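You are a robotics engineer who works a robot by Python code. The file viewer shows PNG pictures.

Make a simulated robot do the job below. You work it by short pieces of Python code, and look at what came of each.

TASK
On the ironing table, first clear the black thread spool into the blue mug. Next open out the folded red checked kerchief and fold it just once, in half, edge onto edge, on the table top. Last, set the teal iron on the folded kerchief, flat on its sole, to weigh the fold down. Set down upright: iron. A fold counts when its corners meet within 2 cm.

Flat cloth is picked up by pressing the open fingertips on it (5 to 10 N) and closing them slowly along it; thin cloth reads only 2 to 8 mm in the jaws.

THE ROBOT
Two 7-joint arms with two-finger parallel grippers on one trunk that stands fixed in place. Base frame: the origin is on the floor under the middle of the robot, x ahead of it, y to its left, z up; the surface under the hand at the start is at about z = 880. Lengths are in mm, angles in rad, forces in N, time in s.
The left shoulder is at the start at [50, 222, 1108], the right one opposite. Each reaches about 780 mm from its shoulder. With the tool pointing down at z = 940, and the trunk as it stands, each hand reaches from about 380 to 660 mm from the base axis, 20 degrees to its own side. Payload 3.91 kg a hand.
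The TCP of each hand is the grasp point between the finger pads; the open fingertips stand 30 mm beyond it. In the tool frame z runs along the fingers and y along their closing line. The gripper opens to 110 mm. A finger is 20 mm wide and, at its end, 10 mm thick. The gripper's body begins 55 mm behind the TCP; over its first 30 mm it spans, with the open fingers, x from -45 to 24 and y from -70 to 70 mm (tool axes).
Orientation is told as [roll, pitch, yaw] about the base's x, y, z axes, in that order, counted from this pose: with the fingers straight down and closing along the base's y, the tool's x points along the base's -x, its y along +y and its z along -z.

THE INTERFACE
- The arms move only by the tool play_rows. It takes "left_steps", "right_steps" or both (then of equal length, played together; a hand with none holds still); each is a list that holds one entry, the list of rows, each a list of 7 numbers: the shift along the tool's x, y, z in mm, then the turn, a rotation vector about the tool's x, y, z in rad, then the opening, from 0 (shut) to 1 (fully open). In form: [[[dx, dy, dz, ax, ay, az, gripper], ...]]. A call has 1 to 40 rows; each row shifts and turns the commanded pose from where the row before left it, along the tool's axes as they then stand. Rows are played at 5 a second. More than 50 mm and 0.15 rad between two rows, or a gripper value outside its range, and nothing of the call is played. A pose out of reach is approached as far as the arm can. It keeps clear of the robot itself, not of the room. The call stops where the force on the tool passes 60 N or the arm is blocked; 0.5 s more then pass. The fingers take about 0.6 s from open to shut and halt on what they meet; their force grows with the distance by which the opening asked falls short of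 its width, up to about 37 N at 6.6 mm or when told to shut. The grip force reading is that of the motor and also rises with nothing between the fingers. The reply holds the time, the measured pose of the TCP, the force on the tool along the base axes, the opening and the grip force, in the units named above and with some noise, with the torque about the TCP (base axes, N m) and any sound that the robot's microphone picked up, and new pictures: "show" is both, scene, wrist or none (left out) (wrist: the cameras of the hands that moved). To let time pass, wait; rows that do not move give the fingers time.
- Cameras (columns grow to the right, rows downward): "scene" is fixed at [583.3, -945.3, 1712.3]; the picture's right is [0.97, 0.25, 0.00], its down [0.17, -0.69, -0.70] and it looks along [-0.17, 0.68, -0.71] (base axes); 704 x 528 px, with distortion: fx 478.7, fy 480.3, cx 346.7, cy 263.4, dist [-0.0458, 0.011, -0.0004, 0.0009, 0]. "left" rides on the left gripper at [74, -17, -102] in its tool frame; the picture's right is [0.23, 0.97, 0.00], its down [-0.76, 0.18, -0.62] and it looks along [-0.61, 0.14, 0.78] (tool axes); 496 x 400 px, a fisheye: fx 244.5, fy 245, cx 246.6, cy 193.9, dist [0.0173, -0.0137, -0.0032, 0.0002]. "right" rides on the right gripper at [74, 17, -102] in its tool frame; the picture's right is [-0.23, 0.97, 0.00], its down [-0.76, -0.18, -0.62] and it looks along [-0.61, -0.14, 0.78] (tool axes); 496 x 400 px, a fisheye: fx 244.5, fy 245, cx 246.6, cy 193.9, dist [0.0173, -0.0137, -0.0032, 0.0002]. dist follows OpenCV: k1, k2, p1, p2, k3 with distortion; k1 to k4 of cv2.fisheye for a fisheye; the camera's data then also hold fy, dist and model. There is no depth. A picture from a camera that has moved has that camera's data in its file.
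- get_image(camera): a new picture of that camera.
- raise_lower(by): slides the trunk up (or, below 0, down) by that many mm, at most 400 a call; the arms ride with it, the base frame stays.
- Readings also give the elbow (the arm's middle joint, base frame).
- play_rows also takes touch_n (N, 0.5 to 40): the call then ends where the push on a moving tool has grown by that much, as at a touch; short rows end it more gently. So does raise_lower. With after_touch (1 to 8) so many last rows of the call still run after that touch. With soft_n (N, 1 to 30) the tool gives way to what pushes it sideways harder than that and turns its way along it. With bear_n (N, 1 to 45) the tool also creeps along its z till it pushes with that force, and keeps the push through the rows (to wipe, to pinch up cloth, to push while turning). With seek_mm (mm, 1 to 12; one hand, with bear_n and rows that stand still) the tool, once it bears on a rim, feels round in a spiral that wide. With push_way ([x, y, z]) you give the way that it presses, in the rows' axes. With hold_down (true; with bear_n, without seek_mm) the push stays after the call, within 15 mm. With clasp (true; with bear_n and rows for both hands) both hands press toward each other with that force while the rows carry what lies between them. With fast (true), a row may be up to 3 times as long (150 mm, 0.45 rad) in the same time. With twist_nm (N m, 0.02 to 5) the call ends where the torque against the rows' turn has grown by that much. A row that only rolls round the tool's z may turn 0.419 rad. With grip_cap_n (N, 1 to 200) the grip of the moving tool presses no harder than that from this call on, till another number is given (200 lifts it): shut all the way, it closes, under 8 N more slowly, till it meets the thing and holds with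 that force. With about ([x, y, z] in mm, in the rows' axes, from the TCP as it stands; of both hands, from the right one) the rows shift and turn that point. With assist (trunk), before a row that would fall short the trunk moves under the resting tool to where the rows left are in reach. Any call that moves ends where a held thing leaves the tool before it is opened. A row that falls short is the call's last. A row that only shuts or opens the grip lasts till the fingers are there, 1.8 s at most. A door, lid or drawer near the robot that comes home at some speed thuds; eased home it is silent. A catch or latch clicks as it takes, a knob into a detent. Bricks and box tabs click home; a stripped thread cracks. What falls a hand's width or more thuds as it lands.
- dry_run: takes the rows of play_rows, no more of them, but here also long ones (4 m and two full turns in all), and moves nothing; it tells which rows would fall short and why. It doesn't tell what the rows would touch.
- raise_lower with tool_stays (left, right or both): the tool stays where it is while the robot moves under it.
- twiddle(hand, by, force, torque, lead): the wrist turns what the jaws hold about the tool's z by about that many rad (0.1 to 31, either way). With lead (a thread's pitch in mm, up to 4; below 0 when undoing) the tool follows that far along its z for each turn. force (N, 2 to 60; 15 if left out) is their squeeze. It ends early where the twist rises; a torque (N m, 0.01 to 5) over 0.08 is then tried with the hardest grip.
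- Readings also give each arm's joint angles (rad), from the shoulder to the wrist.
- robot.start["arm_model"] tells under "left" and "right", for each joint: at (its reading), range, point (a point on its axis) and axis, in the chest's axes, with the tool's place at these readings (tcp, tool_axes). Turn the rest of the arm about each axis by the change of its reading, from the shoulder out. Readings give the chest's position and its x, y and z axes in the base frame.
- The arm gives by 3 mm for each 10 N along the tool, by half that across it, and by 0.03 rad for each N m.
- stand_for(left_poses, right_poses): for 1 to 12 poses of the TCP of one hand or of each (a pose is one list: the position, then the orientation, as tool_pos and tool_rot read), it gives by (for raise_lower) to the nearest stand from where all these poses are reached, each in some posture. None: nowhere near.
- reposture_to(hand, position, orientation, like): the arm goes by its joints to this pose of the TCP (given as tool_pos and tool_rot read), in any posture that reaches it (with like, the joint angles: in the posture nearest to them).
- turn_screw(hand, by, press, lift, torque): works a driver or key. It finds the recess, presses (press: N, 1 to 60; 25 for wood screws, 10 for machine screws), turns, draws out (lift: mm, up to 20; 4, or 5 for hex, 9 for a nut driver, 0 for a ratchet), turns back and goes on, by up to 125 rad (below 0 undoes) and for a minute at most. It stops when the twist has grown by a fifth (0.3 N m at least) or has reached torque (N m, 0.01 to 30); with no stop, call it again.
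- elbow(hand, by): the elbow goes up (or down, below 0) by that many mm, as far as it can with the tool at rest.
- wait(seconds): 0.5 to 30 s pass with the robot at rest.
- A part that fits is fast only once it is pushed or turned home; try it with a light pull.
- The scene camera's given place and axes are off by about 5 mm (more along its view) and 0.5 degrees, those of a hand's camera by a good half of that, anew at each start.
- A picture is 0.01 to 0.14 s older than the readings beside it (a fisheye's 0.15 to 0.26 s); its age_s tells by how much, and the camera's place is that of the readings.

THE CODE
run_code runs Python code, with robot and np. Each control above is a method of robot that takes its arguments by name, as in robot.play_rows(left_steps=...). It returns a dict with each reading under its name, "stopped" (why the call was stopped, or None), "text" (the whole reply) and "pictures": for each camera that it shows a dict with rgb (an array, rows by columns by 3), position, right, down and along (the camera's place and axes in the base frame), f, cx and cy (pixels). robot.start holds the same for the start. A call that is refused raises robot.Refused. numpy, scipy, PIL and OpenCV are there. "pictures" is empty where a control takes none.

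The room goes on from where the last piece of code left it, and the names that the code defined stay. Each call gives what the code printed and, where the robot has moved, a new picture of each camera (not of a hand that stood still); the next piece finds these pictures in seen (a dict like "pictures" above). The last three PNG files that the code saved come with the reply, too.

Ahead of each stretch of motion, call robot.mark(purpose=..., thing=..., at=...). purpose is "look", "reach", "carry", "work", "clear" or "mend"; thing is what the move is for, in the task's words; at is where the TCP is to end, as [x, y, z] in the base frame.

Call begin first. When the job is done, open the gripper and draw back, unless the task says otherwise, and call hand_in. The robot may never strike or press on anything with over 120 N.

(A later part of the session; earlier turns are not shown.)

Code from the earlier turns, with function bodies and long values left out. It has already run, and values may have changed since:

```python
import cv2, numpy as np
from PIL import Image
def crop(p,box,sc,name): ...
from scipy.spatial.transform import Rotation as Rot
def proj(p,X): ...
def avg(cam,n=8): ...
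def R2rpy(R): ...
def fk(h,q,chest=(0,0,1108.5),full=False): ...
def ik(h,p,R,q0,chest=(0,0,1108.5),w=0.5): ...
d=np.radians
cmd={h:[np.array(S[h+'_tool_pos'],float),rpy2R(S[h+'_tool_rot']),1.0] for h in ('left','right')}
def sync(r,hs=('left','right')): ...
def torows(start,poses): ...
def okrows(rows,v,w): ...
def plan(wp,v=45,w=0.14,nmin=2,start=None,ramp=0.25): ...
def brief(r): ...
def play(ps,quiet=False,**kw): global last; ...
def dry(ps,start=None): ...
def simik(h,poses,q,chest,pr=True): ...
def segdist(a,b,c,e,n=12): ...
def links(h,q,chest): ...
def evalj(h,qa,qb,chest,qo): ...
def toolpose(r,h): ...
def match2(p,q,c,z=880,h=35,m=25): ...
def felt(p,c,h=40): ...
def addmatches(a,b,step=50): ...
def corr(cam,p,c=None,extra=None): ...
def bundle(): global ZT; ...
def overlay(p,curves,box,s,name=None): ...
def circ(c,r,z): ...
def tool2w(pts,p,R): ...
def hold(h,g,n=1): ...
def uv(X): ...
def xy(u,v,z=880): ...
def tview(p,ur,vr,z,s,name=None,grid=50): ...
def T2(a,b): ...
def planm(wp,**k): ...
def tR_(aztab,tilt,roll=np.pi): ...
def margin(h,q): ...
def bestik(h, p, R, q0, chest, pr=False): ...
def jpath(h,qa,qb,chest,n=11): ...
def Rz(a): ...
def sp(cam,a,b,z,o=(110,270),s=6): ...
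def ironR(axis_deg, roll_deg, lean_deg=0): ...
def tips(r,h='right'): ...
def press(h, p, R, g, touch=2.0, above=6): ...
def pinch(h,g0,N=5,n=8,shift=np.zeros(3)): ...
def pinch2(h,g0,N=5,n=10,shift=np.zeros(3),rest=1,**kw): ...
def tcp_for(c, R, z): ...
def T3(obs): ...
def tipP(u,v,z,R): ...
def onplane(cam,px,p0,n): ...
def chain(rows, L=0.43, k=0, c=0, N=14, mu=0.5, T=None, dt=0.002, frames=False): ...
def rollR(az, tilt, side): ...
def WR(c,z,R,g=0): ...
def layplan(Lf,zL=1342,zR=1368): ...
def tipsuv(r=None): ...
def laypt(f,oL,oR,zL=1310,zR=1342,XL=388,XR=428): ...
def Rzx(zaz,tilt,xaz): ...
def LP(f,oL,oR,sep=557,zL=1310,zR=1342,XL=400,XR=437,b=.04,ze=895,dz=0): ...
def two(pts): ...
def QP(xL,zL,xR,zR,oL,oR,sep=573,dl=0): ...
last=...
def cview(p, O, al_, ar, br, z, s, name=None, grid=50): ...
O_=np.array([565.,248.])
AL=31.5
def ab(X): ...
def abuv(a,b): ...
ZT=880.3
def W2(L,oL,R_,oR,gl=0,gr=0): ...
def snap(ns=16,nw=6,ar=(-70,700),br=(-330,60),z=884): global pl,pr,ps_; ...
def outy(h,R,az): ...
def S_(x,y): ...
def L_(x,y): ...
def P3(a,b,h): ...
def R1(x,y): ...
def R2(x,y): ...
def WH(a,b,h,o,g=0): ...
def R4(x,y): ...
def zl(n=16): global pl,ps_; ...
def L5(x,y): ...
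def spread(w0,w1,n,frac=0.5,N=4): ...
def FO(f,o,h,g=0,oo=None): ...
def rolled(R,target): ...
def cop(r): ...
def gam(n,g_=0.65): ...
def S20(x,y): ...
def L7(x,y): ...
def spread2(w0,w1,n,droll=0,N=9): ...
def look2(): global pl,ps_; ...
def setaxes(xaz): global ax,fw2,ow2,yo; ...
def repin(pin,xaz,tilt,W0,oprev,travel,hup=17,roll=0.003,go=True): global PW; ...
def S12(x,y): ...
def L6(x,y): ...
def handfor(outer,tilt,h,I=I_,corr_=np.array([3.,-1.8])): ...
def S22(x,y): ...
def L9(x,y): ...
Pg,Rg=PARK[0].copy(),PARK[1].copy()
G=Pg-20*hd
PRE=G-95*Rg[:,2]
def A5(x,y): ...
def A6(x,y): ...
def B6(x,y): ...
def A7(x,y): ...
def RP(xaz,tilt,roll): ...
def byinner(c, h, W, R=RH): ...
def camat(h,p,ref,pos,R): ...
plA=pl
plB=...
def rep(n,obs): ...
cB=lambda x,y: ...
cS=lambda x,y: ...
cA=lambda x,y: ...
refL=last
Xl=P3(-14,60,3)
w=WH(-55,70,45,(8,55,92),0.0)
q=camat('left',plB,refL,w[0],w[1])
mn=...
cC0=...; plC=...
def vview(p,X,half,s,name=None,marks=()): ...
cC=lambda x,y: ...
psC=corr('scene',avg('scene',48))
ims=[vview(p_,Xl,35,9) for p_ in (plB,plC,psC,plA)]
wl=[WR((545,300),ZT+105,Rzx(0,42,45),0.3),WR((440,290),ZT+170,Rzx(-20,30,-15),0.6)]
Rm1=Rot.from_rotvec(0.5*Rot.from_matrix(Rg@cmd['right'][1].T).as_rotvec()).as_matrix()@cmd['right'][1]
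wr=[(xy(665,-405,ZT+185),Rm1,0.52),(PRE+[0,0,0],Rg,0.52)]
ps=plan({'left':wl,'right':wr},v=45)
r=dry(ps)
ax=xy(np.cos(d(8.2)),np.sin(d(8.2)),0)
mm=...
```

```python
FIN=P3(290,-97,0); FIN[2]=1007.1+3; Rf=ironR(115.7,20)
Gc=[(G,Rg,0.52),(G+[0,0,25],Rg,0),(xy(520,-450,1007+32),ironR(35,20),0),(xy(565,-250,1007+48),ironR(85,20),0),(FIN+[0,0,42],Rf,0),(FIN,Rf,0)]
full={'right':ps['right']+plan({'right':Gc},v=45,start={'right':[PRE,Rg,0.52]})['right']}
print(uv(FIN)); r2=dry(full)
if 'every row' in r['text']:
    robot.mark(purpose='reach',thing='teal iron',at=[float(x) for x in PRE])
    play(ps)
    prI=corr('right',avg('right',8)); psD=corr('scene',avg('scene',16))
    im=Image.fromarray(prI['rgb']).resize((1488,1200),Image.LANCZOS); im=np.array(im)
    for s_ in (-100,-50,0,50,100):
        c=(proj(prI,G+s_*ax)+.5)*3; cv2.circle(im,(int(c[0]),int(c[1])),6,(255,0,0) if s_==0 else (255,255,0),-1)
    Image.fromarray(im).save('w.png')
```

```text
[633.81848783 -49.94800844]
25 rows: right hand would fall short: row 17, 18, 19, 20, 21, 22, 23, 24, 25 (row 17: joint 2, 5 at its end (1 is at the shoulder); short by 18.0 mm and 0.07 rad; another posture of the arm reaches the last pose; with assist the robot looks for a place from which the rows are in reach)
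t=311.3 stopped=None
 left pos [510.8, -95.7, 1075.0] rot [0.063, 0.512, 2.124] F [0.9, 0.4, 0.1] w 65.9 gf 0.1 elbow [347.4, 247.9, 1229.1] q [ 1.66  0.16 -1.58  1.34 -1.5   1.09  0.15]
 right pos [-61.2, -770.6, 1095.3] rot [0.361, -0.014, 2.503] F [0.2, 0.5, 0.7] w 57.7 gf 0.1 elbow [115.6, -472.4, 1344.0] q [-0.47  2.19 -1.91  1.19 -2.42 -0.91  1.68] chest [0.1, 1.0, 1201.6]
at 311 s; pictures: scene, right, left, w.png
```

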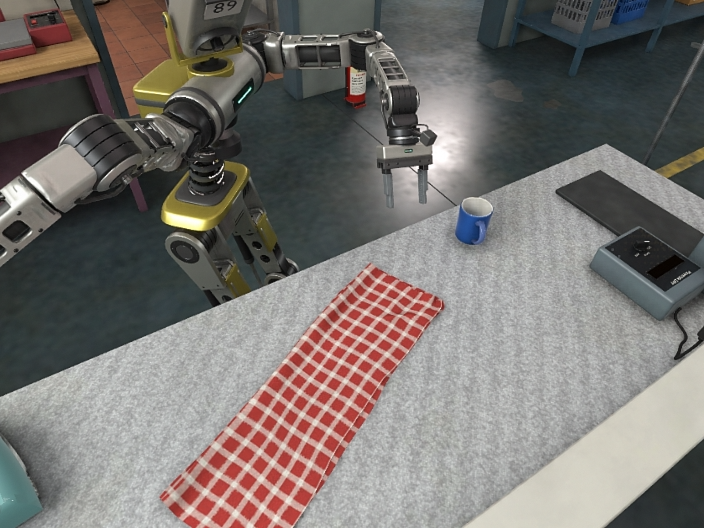

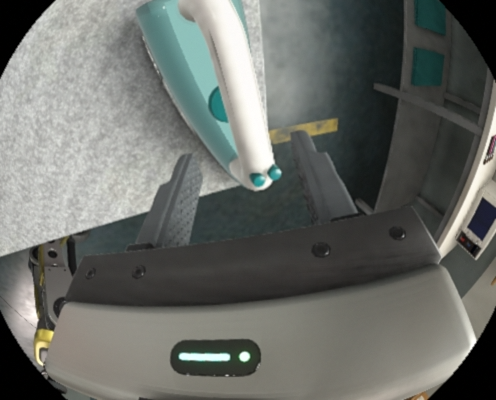

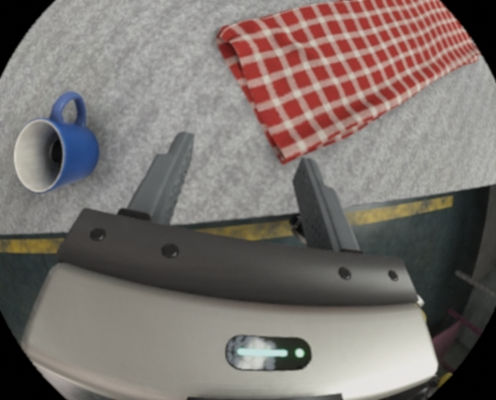

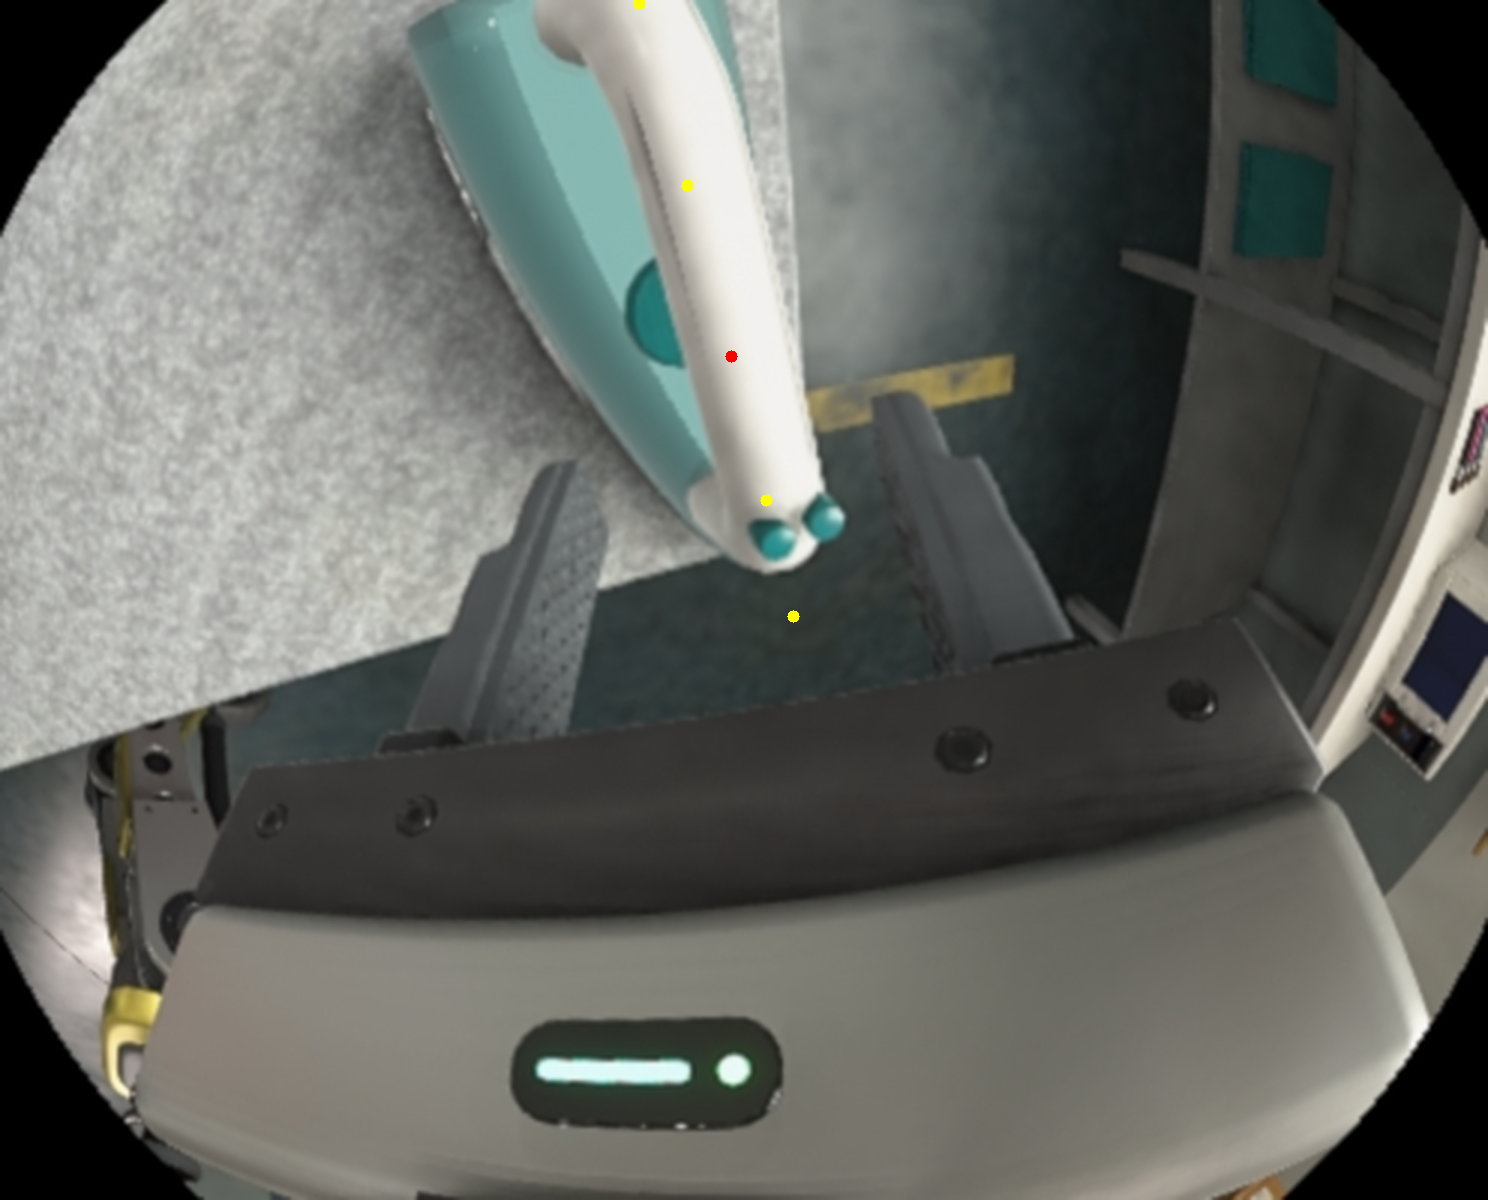

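```python
am=robot.start['arm_model']['right']; 
try:
    print([ (j['range']) for j in am['joints']])
except Exception as e: print(am)
def trial(name,wps):
    pp=plan({'right':[(G,Rg,0.52),(G+[0,0,25],Rg,0.52)]+wps},v=45,w=0.14); print(name,end=' '); return dry(pp)
def I(u,v,h,az,roll=20): return (xy(u,v,1007+h),ironR(az,roll),0.52)
trial('down only',[I(507,-620,30,8.2)])
trial('no turn',[I(560,-400,40,8.2),I(634,-50,45,8.2),I(634,-50,3,8.2)])
trial('-64',[I(560,-400,40,-20),I(634,-50,45,-64.3),I(634,-50,3,-64.3)])
trial('116',[I(520,-450,32,35),I(565,-250,48,85),I(634,-50,45,115.7),I(634,-50,3,115.7)])
trial('116 late',[I(560,-400,40,8),I(600,-200,48,40),I(634,-50,45,115.7),I(634,-50,3,115.7)])
trial('116 early',[I(520,-520,32,70),I(560,-350,48,110),I(634,-50,45,115.7),I(634,-50,3,115.7)])
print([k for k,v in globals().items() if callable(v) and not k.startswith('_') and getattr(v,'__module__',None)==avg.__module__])
```

```text
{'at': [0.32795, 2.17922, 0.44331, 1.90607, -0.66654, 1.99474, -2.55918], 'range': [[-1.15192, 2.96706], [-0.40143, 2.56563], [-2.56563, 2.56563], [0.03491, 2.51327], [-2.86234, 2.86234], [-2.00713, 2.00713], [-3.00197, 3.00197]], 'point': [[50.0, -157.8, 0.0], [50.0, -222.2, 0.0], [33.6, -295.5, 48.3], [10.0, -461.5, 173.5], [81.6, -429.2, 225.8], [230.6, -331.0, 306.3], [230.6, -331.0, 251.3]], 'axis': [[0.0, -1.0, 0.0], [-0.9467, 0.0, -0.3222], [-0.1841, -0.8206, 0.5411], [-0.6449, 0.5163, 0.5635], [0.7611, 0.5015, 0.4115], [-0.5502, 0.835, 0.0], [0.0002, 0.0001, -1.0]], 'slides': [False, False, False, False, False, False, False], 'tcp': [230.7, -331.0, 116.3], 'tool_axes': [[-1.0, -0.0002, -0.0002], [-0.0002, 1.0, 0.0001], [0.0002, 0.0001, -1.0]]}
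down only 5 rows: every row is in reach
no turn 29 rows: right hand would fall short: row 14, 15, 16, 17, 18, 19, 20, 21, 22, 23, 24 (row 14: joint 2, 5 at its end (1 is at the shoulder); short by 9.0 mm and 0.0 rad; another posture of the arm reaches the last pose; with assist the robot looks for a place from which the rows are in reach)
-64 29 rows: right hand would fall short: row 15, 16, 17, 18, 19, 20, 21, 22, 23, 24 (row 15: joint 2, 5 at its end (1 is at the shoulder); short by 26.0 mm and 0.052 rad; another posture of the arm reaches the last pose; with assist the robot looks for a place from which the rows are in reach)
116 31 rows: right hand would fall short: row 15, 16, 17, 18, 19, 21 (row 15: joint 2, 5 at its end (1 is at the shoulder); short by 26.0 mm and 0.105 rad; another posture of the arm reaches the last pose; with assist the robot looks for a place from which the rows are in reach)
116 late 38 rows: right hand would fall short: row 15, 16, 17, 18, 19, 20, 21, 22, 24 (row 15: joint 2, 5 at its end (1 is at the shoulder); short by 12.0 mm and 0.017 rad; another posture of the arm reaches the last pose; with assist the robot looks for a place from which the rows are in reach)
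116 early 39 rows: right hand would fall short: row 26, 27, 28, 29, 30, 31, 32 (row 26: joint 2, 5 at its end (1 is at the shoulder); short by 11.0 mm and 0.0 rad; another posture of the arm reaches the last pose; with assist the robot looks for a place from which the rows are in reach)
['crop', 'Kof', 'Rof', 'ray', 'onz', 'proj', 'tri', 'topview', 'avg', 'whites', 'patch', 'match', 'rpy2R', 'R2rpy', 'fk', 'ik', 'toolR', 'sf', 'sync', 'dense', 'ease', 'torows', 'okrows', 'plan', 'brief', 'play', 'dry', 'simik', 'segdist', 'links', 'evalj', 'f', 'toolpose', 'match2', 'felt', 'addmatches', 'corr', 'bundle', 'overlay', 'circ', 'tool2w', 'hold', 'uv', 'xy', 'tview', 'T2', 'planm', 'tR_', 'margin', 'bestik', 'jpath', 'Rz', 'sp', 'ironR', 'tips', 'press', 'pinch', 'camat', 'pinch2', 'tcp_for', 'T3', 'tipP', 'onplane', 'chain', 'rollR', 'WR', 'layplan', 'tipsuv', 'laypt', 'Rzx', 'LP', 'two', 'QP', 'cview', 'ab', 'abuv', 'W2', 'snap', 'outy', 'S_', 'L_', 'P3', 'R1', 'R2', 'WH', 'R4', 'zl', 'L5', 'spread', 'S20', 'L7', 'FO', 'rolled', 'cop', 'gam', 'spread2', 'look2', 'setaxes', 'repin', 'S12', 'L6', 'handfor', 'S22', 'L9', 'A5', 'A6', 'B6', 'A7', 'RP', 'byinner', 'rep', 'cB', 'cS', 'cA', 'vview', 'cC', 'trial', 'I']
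at 311 s; pictures: scene
```

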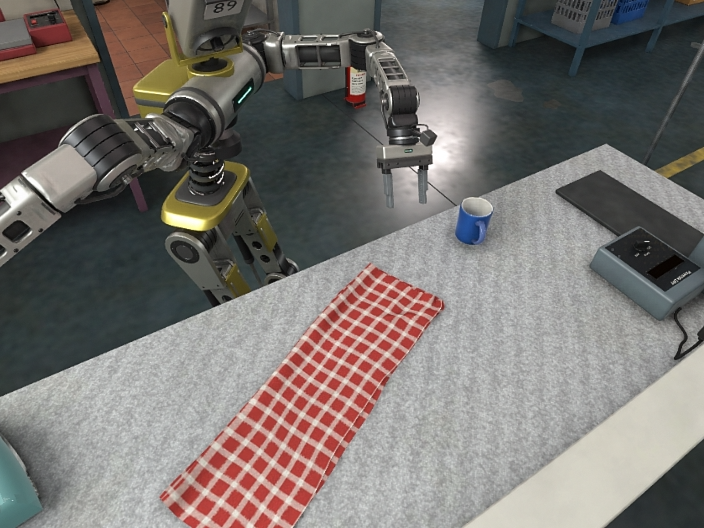

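```python
CH=np.array(last['chest position']); qn=np.array(last['right_joint angles'])
def simpath(wps,pr_=False,q=None):
    pp=plan({'right':[(G,Rg,0.52),(G+[0,0,25],Rg,0.52)]+wps},v=45,w=0.14)['right']; q=qn.copy() if q is None else q; mm=9; ee=0; dq=0
    for P,R,g in pp:
        q1,e=bestik('right',P,R,q,CH); dq=max(dq,np.abs(q1-q).max()); q=q1; mm=min(mm,margin('right',q).min()); ee=max(ee,e)
        if pr_: print(uv(P).round(),q.round(2),round(e,1),fk('right',q,CH,True)[2][3].round())
    return round(mm,2),round(ee,1),round(dq,2),q.round(2)
print(simpath([I(520,-520,32,70),I(560,-350,48,110),I(634,-50,45,115.7),I(634,-50,3,115.7)],True))
for nm,wps in {'far':[I(600,-520,40,40),I(700,-330,50,85),I(700,-150,50,110),I(634,-50,45,115.7),I(634,-50,3,115.7)],
  'far2':[I(600,-520,40,60),I(680,-330,50,110),I(680,-150,50,115),I(634,-50,45,115.7),I(634,-50,3,115.7)],
  'mid':[I(560,-520,40,70),I(630,-330,50,115),I(634,-50,45,115.7),I(634,-50,3,115.7)]}.items():
    print(nm,simpath(wps)); trial(nm,wps)
qb,e=bestik('right',PRE,Rg,np.array([1.18,2.13,-1.78,0.93,-1.39,1.09,-0.54]),CH); print(qb,e)
for s in np.linspace(0,1,11):
    p_,R_,pts=fk('right',qn+s*(qb-qn),CH,True); print(round(s,1),uv(p_+30*R_[:,2]).round(),round((p_+30*R_[:,2])[2]-ZT),pts[3].round())
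```

```text
[ 503. -592.] [-0.46  2.17 -1.92  1.17 -2.41 -0.9   1.68] 0.0 [ 112. -477. 1341.]
[ 504. -596.] [-0.46  2.14 -1.9   1.16 -2.41 -0.88  1.68] 0.0 [ 108. -483. 1333.]
[ 504. -602.] [-0.46  2.09 -1.88  1.13 -2.41 -0.85  1.68] 0.0 [ 103. -489. 1321.]
[ 505. -609.] [-0.46  2.03 -1.87  1.09 -2.4  -0.82  1.69] 0.0 [  96. -496. 1308.]
[ 506. -616.] [-0.46  1.98 -1.87  1.05 -2.4  -0.81  1.7 ] 0.0 [  90. -502. 1295.]
[ 507. -621.] [-0.45  1.95 -1.87  1.01 -2.4  -0.81  1.7 ] 0.0 [  85. -505. 1287.]
[ 507. -623.] [-0.45  1.94 -1.88  1.   -2.39 -0.82  1.71] 0.0 [  84. -506. 1285.]
[ 507. -623.] [-0.43  1.98 -1.93  1.   -2.38 -0.86  1.68] 0.0 [  86. -502. 1296.]
[ 507. -621.] [-0.37  2.   -1.95  1.03 -2.37 -0.84  1.55] 0.0 [  82. -500. 1304.]
[ 507. -617.] [-0.32  2.03 -1.95  1.08 -2.37 -0.81  1.41] 0.0 [  79. -496. 1313.]
[ 508. -609.] [-0.26  2.06 -1.95  1.13 -2.37 -0.78  1.27] 0.0 [  75. -492. 1323.]
[ 509. -600.] [-0.21  2.1  -1.94  1.18 -2.38 -0.75  1.14] 0.0 [  71. -487. 1334.]
[ 511. -589.] [-0.16  2.14 -1.93  1.23 -2.39 -0.73  1.01] 0.0 [  67. -482. 1345.]
[ 512. -576.] [-0.12  2.18 -1.91  1.29 -2.41 -0.7   0.89] 0.0 [  62. -476. 1356.]
[ 514. -561.] [-0.09  2.22 -1.89  1.34 -2.42 -0.69  0.77] 0.0 [  58. -470. 1365.]
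[ 516. -546.] [-0.19  2.23 -1.87  1.39 -2.25 -0.74  0.56] 0.0 [  76. -469. 1366.]
[ 518. -531.] [-0.35  2.23 -1.85  1.44 -2.07 -0.83  0.36] 0.0 [ 102. -469. 1360.]
[ 521. -515.] [-0.53  2.23 -1.82  1.48 -1.89 -0.96  0.18] 0.0 [ 130. -469. 1347.]
[ 525. -495.] [-0.8   2.24 -1.76  1.53 -1.69 -1.14  0.03] 0.0 [ 168. -468. 1321.]
[ 531. -470.] [-0.81  2.29 -1.73  1.59 -1.7  -1.16 -0.07] 0.0 [ 180. -457. 1329.]
[ 537. -442.] [-0.82  2.36 -1.7   1.65 -1.72 -1.16 -0.15] 0.0 [ 193. -444. 1339.]
[ 545. -412.] [-0.82  2.44 -1.66  1.7  -1.74 -1.16 -0.23] 0.1 [ 205. -430. 1349.]
[ 552. -381.] [-0.81  2.51 -1.61  1.75 -1.76 -1.15 -0.3 ] 0.1 [ 215. -414. 1359.]
[ 560. -351.] [-0.12  2.53 -1.46  1.79 -2.52 -0.65  0.06] 0.1 [  81. -407. 1433.]
[ 568. -319.] [-0.07  2.56 -1.36  1.84 -2.69 -0.56  0.23] 0.4 [  70. -402. 1438.]
[ 577. -281.] [-0.04  2.56 -1.24  1.89 -2.85 -0.48  0.43] 4.3 [  66. -402. 1439.]
[ 587. -239.] [-0.1   2.56 -1.12  1.91 -2.85 -0.43  0.51] 12.3 [  83. -401. 1438.]
[ 598. -196.] [-0.17  2.56 -0.99  1.92 -2.85 -0.38  0.59] 20.2 [ 101. -400. 1435.]
[ 608. -155.] [-0.23  2.56 -0.87  1.92 -2.85 -0.35  0.67] 28.2 [ 118. -399. 1432.]
[ 617. -118.] [-0.29  2.56 -0.77  1.9  -2.85 -0.32  0.73] 35.8 [ 134. -397. 1427.]
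[624. -89.] [-0.34  2.56 -0.69  1.88 -2.85 -0.31  0.77] 42.0 [ 146. -396. 1423.]
[629. -69.] [-0.38  2.56 -0.63  1.86 -2.85 -0.3   0.8 ] 46.5 [ 155. -396. 1420.]
[632. -57.] [-0.4   2.56 -0.6   1.84 -2.85 -0.3   0.81] 49.2 [ 160. -395. 1418.]
[634. -51.] [-0.41  2.56 -0.58  1.84 -2.85 -0.3   0.81] 50.1 [ 163. -395. 1416.]
[634. -50.] [-0.42  2.56 -0.58  1.84 -2.85 -0.3   0.81] 49.2 [ 164. -395. 1416.]
[634. -50.] [-0.45  2.56 -0.56  1.84 -2.85 -0.27  0.82] 42.9 [ 171. -395. 1412.]
[634. -50.] [-0.49  2.56 -0.55  1.84 -2.85 -0.25  0.83] 36.0 [ 178. -394. 1408.]
[634. -50.] [-0.51  2.56 -0.53  1.85 -2.85 -0.23  0.84] 31.7 [ 184. -394. 1405.]
[634. -50.] [-0.52  2.56 -0.53  1.84 -2.85 -0.22  0.84] 30.0 [ 186. -394. 1403.]
(np.float64(0.01), np.float64(50.1), np.float64(0.76), array([-0.52,  2.56, -0.53,  1.84, -2.85, -0.22,  0.84]))
far (np.float64(0.01), np.float64(50.4), np.float64(0.13), array([-0.52,  2.56, -0.53,  1.84, -2.85, -0.22,  0.84]))
far 30 rows: right hand would fall short: row 23, 24, 25, 26 (row 23: joint 2, 5 at its end (1 is at the shoulder); short by 36.0 mm and 0.052 rad; another posture of the arm reaches the last pose; with assist the robot looks for a place from which the rows are in reach)
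far2 (np.float64(0.01), np.float64(49.7), np.float64(0.16), array([-0.52,  2.56, -0.53,  1.84, -2.85, -0.22,  0.84]))
far2 31 rows: right hand would fall short: row 24, 25, 26, 27 (row 24: joint 2, 5 at its end (1 is at the shoulder); short by 17.0 mm and 0.0 rad; another posture of the arm reaches the last pose; with assist the robot looks for a place from which the rows are in reach)
mid (np.float64(0.01), np.float64(49.9), np.float64(0.68), array([-0.52,  2.56, -0.53,  1.84, -2.85, -0.22,  0.84]))
mid 39 rows: right hand would fall short: row 29, 30, 31, 32, 33 (row 29: joint 2, 5 at its end (1 is at the shoulder); short by 33.0 mm and 0.0 rad; another posture of the arm reaches the last pose; with assist the robot looks for a place from which the rows are in reach)
[ 1.59335138  2.27087809 -1.30212198  1.17784699 -2.02086747  1.66334476
 -0.53396213] 0.01618894386587105
0.0 [ 504. -598.] 185 [ 116. -474. 1345.]
0.1 [ 564. -608.] 180 [  87. -473. 1357.]
0.2 [ 614. -618.] 193 [  55. -472. 1363.]
0.3 [ 646. -630.] 218 [  23. -471. 1362.]
0.4 [ 658. -645.] 244 [  -9. -470. 1356.]
0.5 [ 651. -661.] 263 [ -39. -468. 1343.]
0.6 [ 628. -673.] 269 [ -67. -467. 1323.]
0.7 [ 596. -676.] 259 [ -90. -466. 1299.]
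0.8 [ 563. -665.] 238 [-109. -464. 1270.]
0.9 [ 532. -639.] 212 [-121. -463. 1238.]
1.0 [ 504. -600.] 188 [-127. -461. 1203.]
at 311 s; pictures: scene
```

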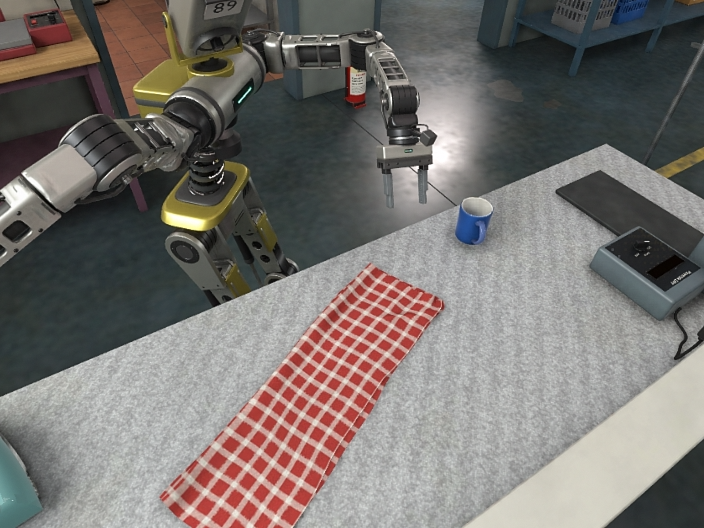

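```python
qe=np.array([1.18,2.13,-1.78,0.93,-1.39,1.09,-0.54])
qG,e=ik('right',G,Rg,qe,CH); print(qG.round(2),e)
qb,e=ik('right',PRE,Rg,qG,CH); print(qb.round(2),e,margin('right',qb).round(2))
IR0,IR1=G-75*ax,G+125*ax
for s in np.linspace(0,1,11):
    p_,R_,pts=fk('right',qn+s*(qb-qn),CH,True); tp=[p_+R_@[0,y,30] for y in (-39,39)]
    print(round(s,1),uv(p_+30*R_[:,2]).round(),'low tip h',round(min(t[2] for t in tp)-ZT),'to handle axis',round(min(segdist(t,t,IR0,IR1) for t in tp)),pts[3].round())
print(simpath([I(520,-450,32,35),I(565,-250,48,85),I(634,-50,45,115.7),I(634,-50,3,115.7)],True,q=qb))
print(R2rpy(Rg))
```

```text
[ 1.17  2.2  -1.78  1.   -1.39  1.08 -0.54] 0.0002533813399356617
[ 0.98  2.34 -1.5   1.18 -1.38  1.24 -0.48] 0.0006005457982875999 [1.99 0.22 1.07 1.14 1.49 0.77 2.52]
0.0 [ 504. -598.] low tip h 171 to handle axis 72 [ 116. -474. 1345.]
0.1 [ 560. -610.] low tip h 172 to handle axis 60 [  96. -472. 1356.]
0.2 [ 603. -623.] low tip h 186 to handle axis 61 [  75. -470. 1365.]
0.3 [ 628. -639.] low tip h 207 to handle axis 81 [  52. -467. 1370.]
0.4 [ 634. -658.] low tip h 227 to handle axis 104 [  28. -465. 1373.]
0.5 [ 623. -674.] low tip h 239 to handle axis 121 [   4. -462. 1371.]
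0.6 [ 601. -685.] low tip h 239 to handle axis 124 [ -21. -459. 1366.]
0.7 [ 573. -685.] low tip h 226 to handle axis 111 [ -45. -457. 1358.]
0.8 [ 546. -671.] low tip h 206 to handle axis 84 [ -68. -454. 1346.]
0.9 [ 522. -642.] low tip h 186 to handle axis 61 [ -90. -451. 1330.]
1.0 [ 504. -600.] low tip h 174 to handle axis 76 [-110. -448. 1311.]
[ 503. -592.] [ 1.64  2.27 -1.32  1.17 -2.05  1.66 -0.54] 0.0 [-126. -462. 1195.]
[ 504. -598.] [ 1.76  2.26 -1.36  1.15 -2.15  1.67 -0.58] 0.0 [-121. -464. 1173.]
[ 505. -605.] [ 1.9   2.25 -1.4   1.12 -2.27  1.66 -0.63] 0.0 [-113. -465. 1149.]
[ 505. -613.] [ 2.05  2.24 -1.42  1.07 -2.4   1.66 -0.69] 0.0 [-101. -467. 1127.]
[ 506. -620.] [ 2.14  2.22 -1.42  1.02 -2.48  1.64 -0.75] 0.0 [ -91. -469. 1115.]
[ 507. -623.] [ 2.16  2.22 -1.42  1.   -2.51  1.63 -0.76] 0.0 [ -88. -471. 1113.]
[ 507. -623.] [ 2.06  2.2  -1.37  1.   -2.44  1.66 -0.75] 0.0 [ -92. -474. 1131.]
[ 507. -611.] [ 2.04  2.24 -1.38  1.09 -2.38  1.66 -0.78] 0.0 [-103. -467. 1129.]
[ 509. -580.] [ 1.99  2.31 -1.43  1.27 -2.27  1.67 -0.73] 0.0 [-121. -455. 1129.]
[ 512. -538.] [ 1.93  2.37 -1.48  1.46 -2.17  1.67 -0.65] 0.0 [-137. -444. 1134.]
[ 515. -494.] [ 1.88  2.4  -1.51  1.63 -2.09  1.67 -0.58] 0.0 [-146. -437. 1140.]
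[ 519. -456.] [ 1.85  2.4  -1.53  1.76 -2.05  1.67 -0.54] 0.0 [-149. -436. 1145.]
[ 524. -427.] [ 1.85  2.4  -1.54  1.84 -2.02  1.66 -0.56] 0.0 [-148. -437. 1145.]
[ 528. -401.] [ 1.86  2.39 -1.54  1.9  -2.    1.66 -0.59] 0.0 [-145. -440. 1145.]
[ 533. -376.] [ 1.87  2.37 -1.55  1.95 -1.98  1.66 -0.63] 0.0 [-140. -444. 1144.]
[ 539. -352.] [ 1.88  2.34 -1.56  1.99 -1.96  1.66 -0.67] 0.0 [-134. -448. 1144.]
[ 544. -328.] [ 1.89  2.31 -1.57  2.02 -1.94  1.66 -0.72] 0.0 [-126. -454. 1143.]
[ 551. -303.] [ 1.88  2.27 -1.57  2.05 -1.91  1.64 -0.76] 0.0 [-118. -462. 1147.]
[ 557. -277.] [ 1.88  2.22 -1.58  2.06 -1.88  1.62 -0.8 ] 0.0 [-107. -470. 1152.]
[ 565. -250.] [ 1.88  2.17 -1.6   2.07 -1.86  1.59 -0.84] 0.0 [ -93. -479. 1155.]
[ 575. -217.] [ 1.88  2.08 -1.63  2.07 -1.85  1.57 -0.82] 0.0 [ -71. -491. 1161.]
[ 589. -176.] [ 1.88  1.96 -1.67  2.05 -1.84  1.54 -0.8 ] 0.0 [ -40. -504. 1171.]
[ 604. -134.] [ 1.87  1.83 -1.7   2.   -1.82  1.5  -0.79] 0.0 [  -4. -514. 1182.]
[617. -97.] [ 1.86  1.71 -1.73  1.94 -1.8   1.46 -0.8 ] 0.0 [  30. -519. 1192.]
[627. -70.] [ 1.85  1.63 -1.74  1.89 -1.78  1.42 -0.84] 0.0 [  54. -519. 1199.]
[632. -55.] [ 1.85  1.58 -1.75  1.85 -1.76  1.4  -0.89] 0.0 [  66. -519. 1203.]
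[634. -50.] [ 1.84  1.57 -1.75  1.84 -1.75  1.38 -0.95] 0.0 [  70. -519. 1204.]
[634. -50.] [ 1.83  1.58 -1.76  1.84 -1.75  1.35 -0.95] 0.0 [  69. -519. 1203.]
[634. -50.] [ 1.8   1.58 -1.79  1.84 -1.77  1.3  -0.94] 0.0 [  68. -519. 1202.]
[634. -50.] [ 1.78  1.58 -1.81  1.84 -1.78  1.26 -0.93] 0.0 [  68. -519. 1201.]
[634. -50.] [ 1.77  1.58 -1.82  1.84 -1.79  1.25 -0.93] 0.0 [  68. -519. 1201.]
(np.float64(0.16), np.float64(0.0), np.float64(0.68), array([ 1.77,  1.58, -1.82,  1.84, -1.79,  1.25, -0.93]))
[ 0.359 -0.011  2.505]
at 311 s; pictures: none, as the robot has not moved
```

```python
PRE2=PRE-10*Rg[:,2]; qb,e=ik('right',PRE2,Rg,qb,CH)
robot.mark(purpose='reach',thing='teal iron',at=[float(x) for x in PRE2])
try:
    last=robot.reposture_to(hand='right',position=[float(x) for x in PRE2],orientation=[float(x) for x in R2rpy(Rg)],like=[float(x) for x in qb])
    print(last['text']); sync(last,('right',))
    trial('116',[I(520,-450,32,35),I(565,-250,48,85),I(634,-50,45,115.7),I(634,-50,3,115.7)])
    prI2=corr('right',avg('right',8))
    im=np.array(Image.fromarray(prI2['rgb']).resize((1488,1200),Image.LANCZOS))
    for s_ in (-100,-50,0,50,100):
        c=(proj(prI2,G+s_*ax)+.5)*3; cv2.circle(im,(int(c[0]),int(c[1])),6,(255,0,0) if s_==0 else (255,255,0),-1)
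    Image.fromarray(im).save('w.png')
except robot.Refused as e: print('refused',e)
```

```text
time: 315.0
left_tool_pos: [510.9, -95.8, 1074.7]
left_tool_rot: [0.063, 0.512, 2.124]
left_wrist_force: [-0.3, -0.2, 0.2]
left_ft_torque: [-0.02, 0.04, -0.04]
left_width: 65.9
left_grip_force: 0.1
left_joint angles: [1.662, 0.159, -1.578, 1.342, -1.504, 1.084, 0.155]
left_elbow: [347.4, 247.9, 1229.1]
right_tool_pos: [-59.1, -771.6, 1106.3]
right_tool_rot: [0.356, -0.012, 2.504]
right_wrist_force: [0.7, 0.2, -0.1]
right_ft_torque: [0.02, 0.01, -0.02]
right_width: 57.7
right_grip_force: 0.0
right_joint angles: [0.932, 2.361, -1.487, 1.196, -1.337, 1.23, -0.476]
right_elbow: [-108.3, -446.2, 1321.1]
trunk travel left (down, up): [-445.0, 38.0]
chest position: [0.5, -0.5, 1203.7]
chest axes: [[1.0, 0.0, -0.0002], [0.0, 1.0, 0.0001], [0.0002, -0.0001, 1.0]]
116 32 rows: every row is in reach
at 315 s; pictures: scene, right, w.png
```

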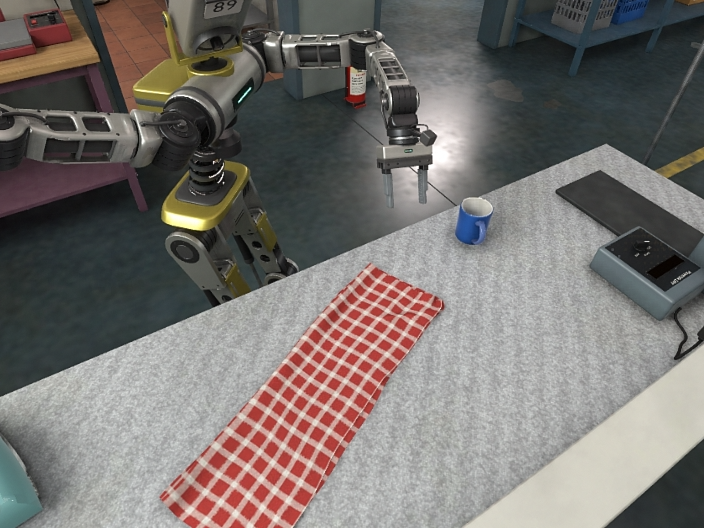

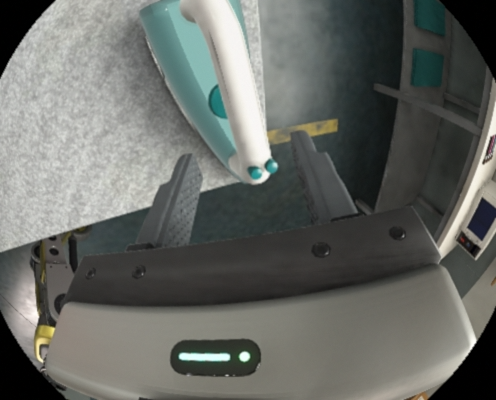

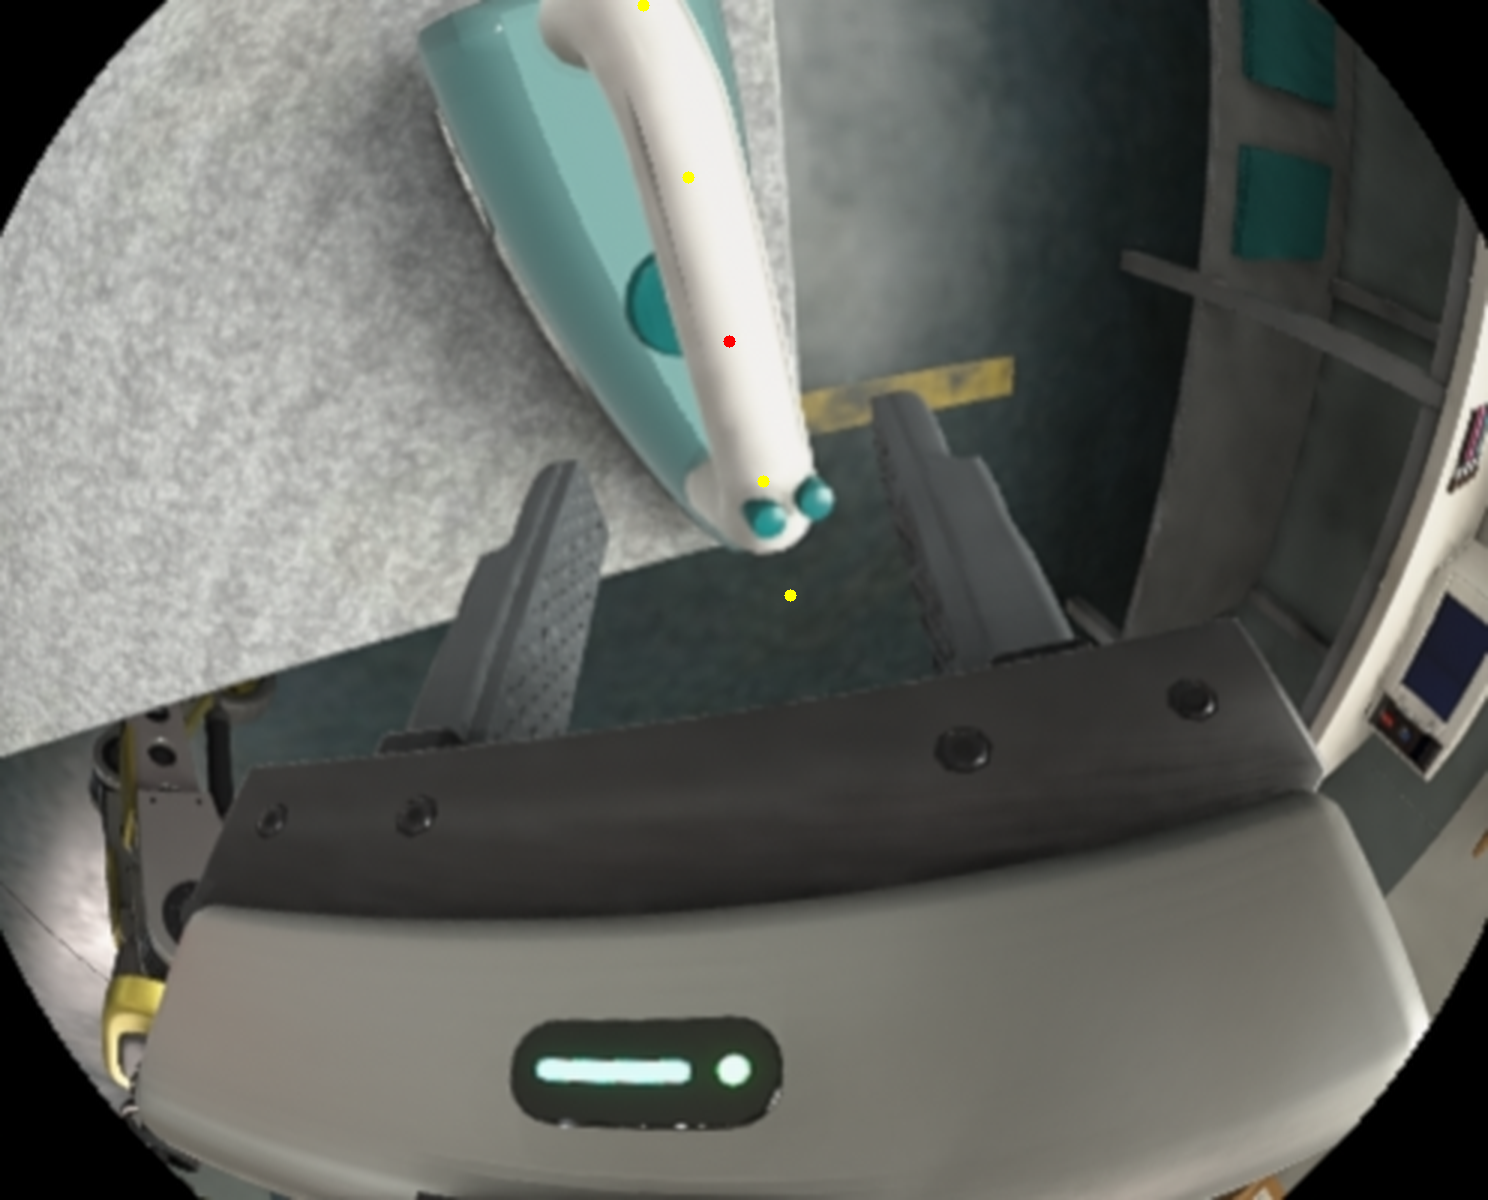

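```python
cmd['right'][2]=0.525
robot.mark(purpose='reach',thing='teal iron',at=[float(x) for x in G])
ps=plan({'right':[(G,Rg,0.525)]},v=24)
r=play(ps,grip_cap_n=200)
F=np.array(r['right_wrist_force']); 
if r['stopped'] is None and np.linalg.norm(F)<4:
    prG0=corr('right',avg('right',3))
    r=play({'right':[(G.copy(),Rg,g_) for g_ in (0.42,0.32,0.22,0.0,0.0,0.0)]})
    print(r['right_ft_torque'])
    prG=corr('right',avg('right',6))
    Image.fromarray(np.hstack([prG0['rgb'],prG['rgb']])).resize((1488,600),Image.LANCZOS).save('w.png')
```

```text
t=316.6 stopped=None
 left pos [510.8, -95.6, 1075.0] rot [0.063, 0.512, 2.124] F [0.1, 0.5, 0.5] w 65.9 gf 0.1 elbow [346.4, 250.4, 1232.2] q [ 1.66  0.16 -1.58  1.34 -1.5   1.08  0.16]
 right pos [-83.9, -796.7, 1006.1] rot [0.357, -0.01, 2.502] F [-0.1, 0.8, -0.3] w 57.7 gf 0.1 elbow [-97.7, -474.0, 1267.1] q [ 1.12  2.2  -1.8   1.01 -1.34  1.04 -0.54] chest [0.3, -0.4, 1203.7]
t=318.5 stopped=None
 left pos [510.7, -95.7, 1075.1] rot [0.063, 0.512, 2.124] F [-0.2, -1.1, 0.6] w 65.9 gf 0.1 elbow [346.4, 250.4, 1232.2] q [ 1.66  0.16 -1.58  1.34 -1.5   1.08  0.16]
 right pos [-85.4, -797.5, 1006.9] rot [0.359, -0.01, 2.506] F [-0.1, -0.8, 0.3] w 29.0 gf 36.7 elbow [-99.0, -472.2, 1271.0] q [ 1.12  2.2  -1.8   1.02 -1.34  1.04 -0.54] chest [0.3, -0.4, 1203.7]
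[-0.14, 0.17, -0.21]
at 319 s; pictures: scene, right, w.png
```

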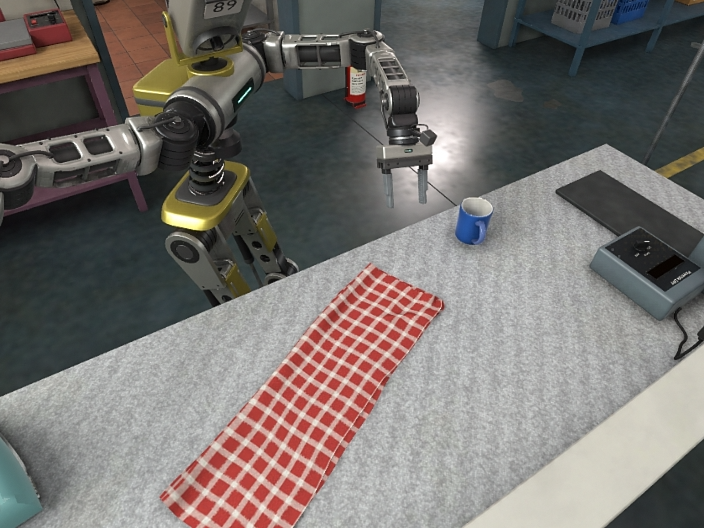

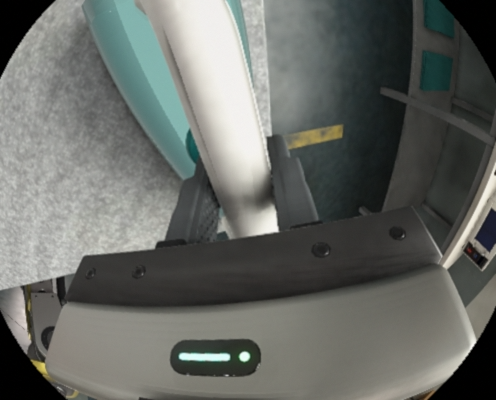

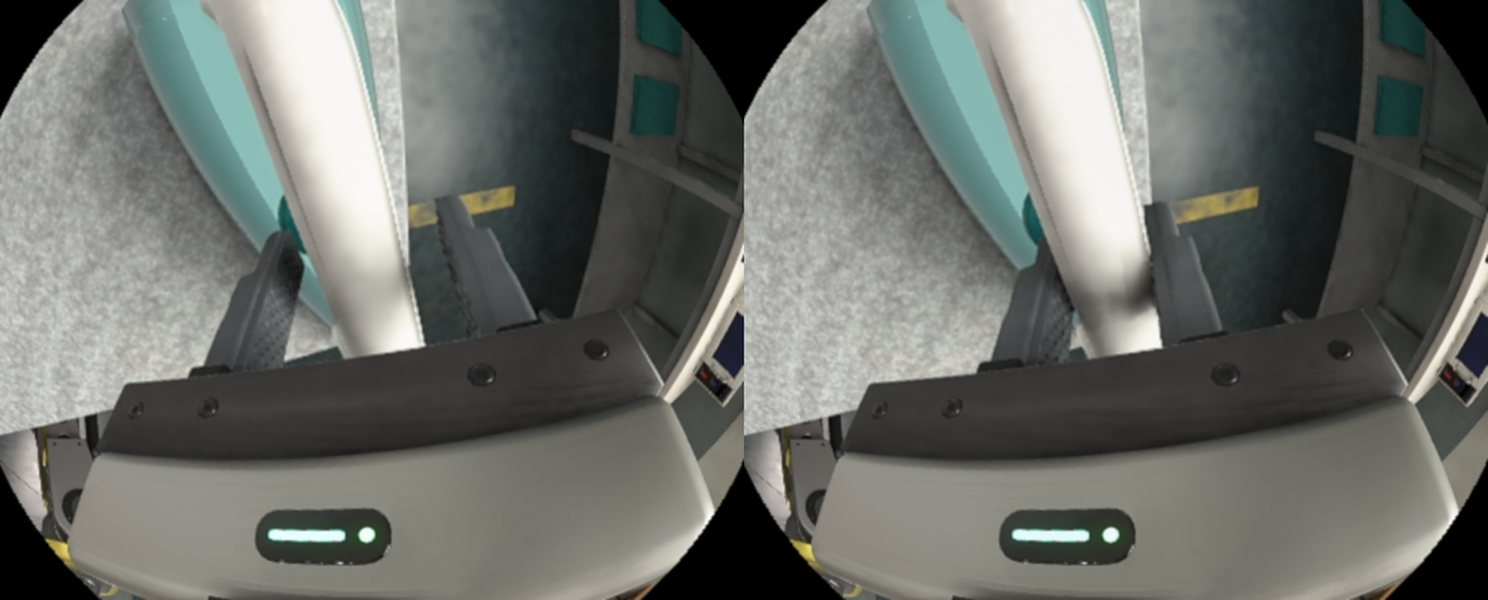

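```python
robot.mark(purpose='carry',thing='teal iron',at=[float(x) for x in FIN])
r=play({'right':[(G+[0,0,z_],Rg,0) for z_ in (2,5,9,13,16,17,17,17)]})
print(r['text'][-900:])
print(r['right_ft_torque'])
prH=corr('right',avg('right',6))
Image.fromarray(np.hstack([prG['rgb'],prH['rgb']])).resize((1488,600),Image.LANCZOS).save('w.png')
Image.fromarray(np.dstack([prG['rgb'][...,0],prH['rgb'][...,0],prH['rgb'][...,0]])).resize((992,800),Image.LANCZOS).save('c.png')
```

```text
t=320.9 stopped=None
 left pos [510.6, -95.8, 1074.4] rot [0.063, 0.51, 2.125] F [-0.8, 0.0, 0.4] w 65.9 gf 0.1 elbow [346.4, 250.4, 1232.2] q [ 1.66  0.16 -1.58  1.34 -1.5   1.08  0.16]
 right pos [-85.3, -797.9, 1023.7] rot [0.359, -0.011, 2.506] F [0.0, -0.2, -13.0] w 29.0 gf 36.7 elbow [-100.5, -466.5, 1272.6] q [ 1.12  2.23 -1.74  1.03 -1.37  1.09 -0.55] chest [0.3, -1.5, 1204.4]
320.9
left_tool_pos: [510.6, -95.8, 1074.4]
left_tool_rot: [0.063, 0.51, 2.125]
left_wrist_force: [-0.8, 0.0, 0.4]
left_mean force: [0.13, 0.1, 0.14]
left_ft_torque: [0.04, 0.01, -0.02]
left_width: 65.9
left_grip_force: 0.1
left_joint angles: [1.662, 0.159, -1.578, 1.342, -1.504, 1.084, 0.155]
left_elbow: [346.4, 250.4, 1232.2]
right_tool_pos: [-85.3, -797.9, 1023.7]
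right_tool_rot: [0.359, -0.011, 2.506]
right_wrist_force: [0.0, -0.2, -13.0]
right_mean force: [-0.24, -0.1, -12.51]
right_ft_torque: [0.06, -0.03, -0.02]
right_width: 29.0
right_grip_force: 36.7
right_joint angles: [1.117, 2.229, -1.737, 1.028, -1.368, 1.087, -0.545]
right_elbow: [-100.5, -466.5, 1272.6]
right joints allow a turn about the tool's z of: [3.665, -2.443]
trunk travel left (down, up): [-445.0, 38.0]
chest position: [0.3, -1.5, 1204.4]
chest axes: [[1.0, 0.0, 0.0002], [0.0, 1.0, 0.0015], [-0.0002, -0.0015, 1.0]]
[0.06, -0.03, -0.02]
at 321 s; pictures: scene, right, w.png, c.png
```

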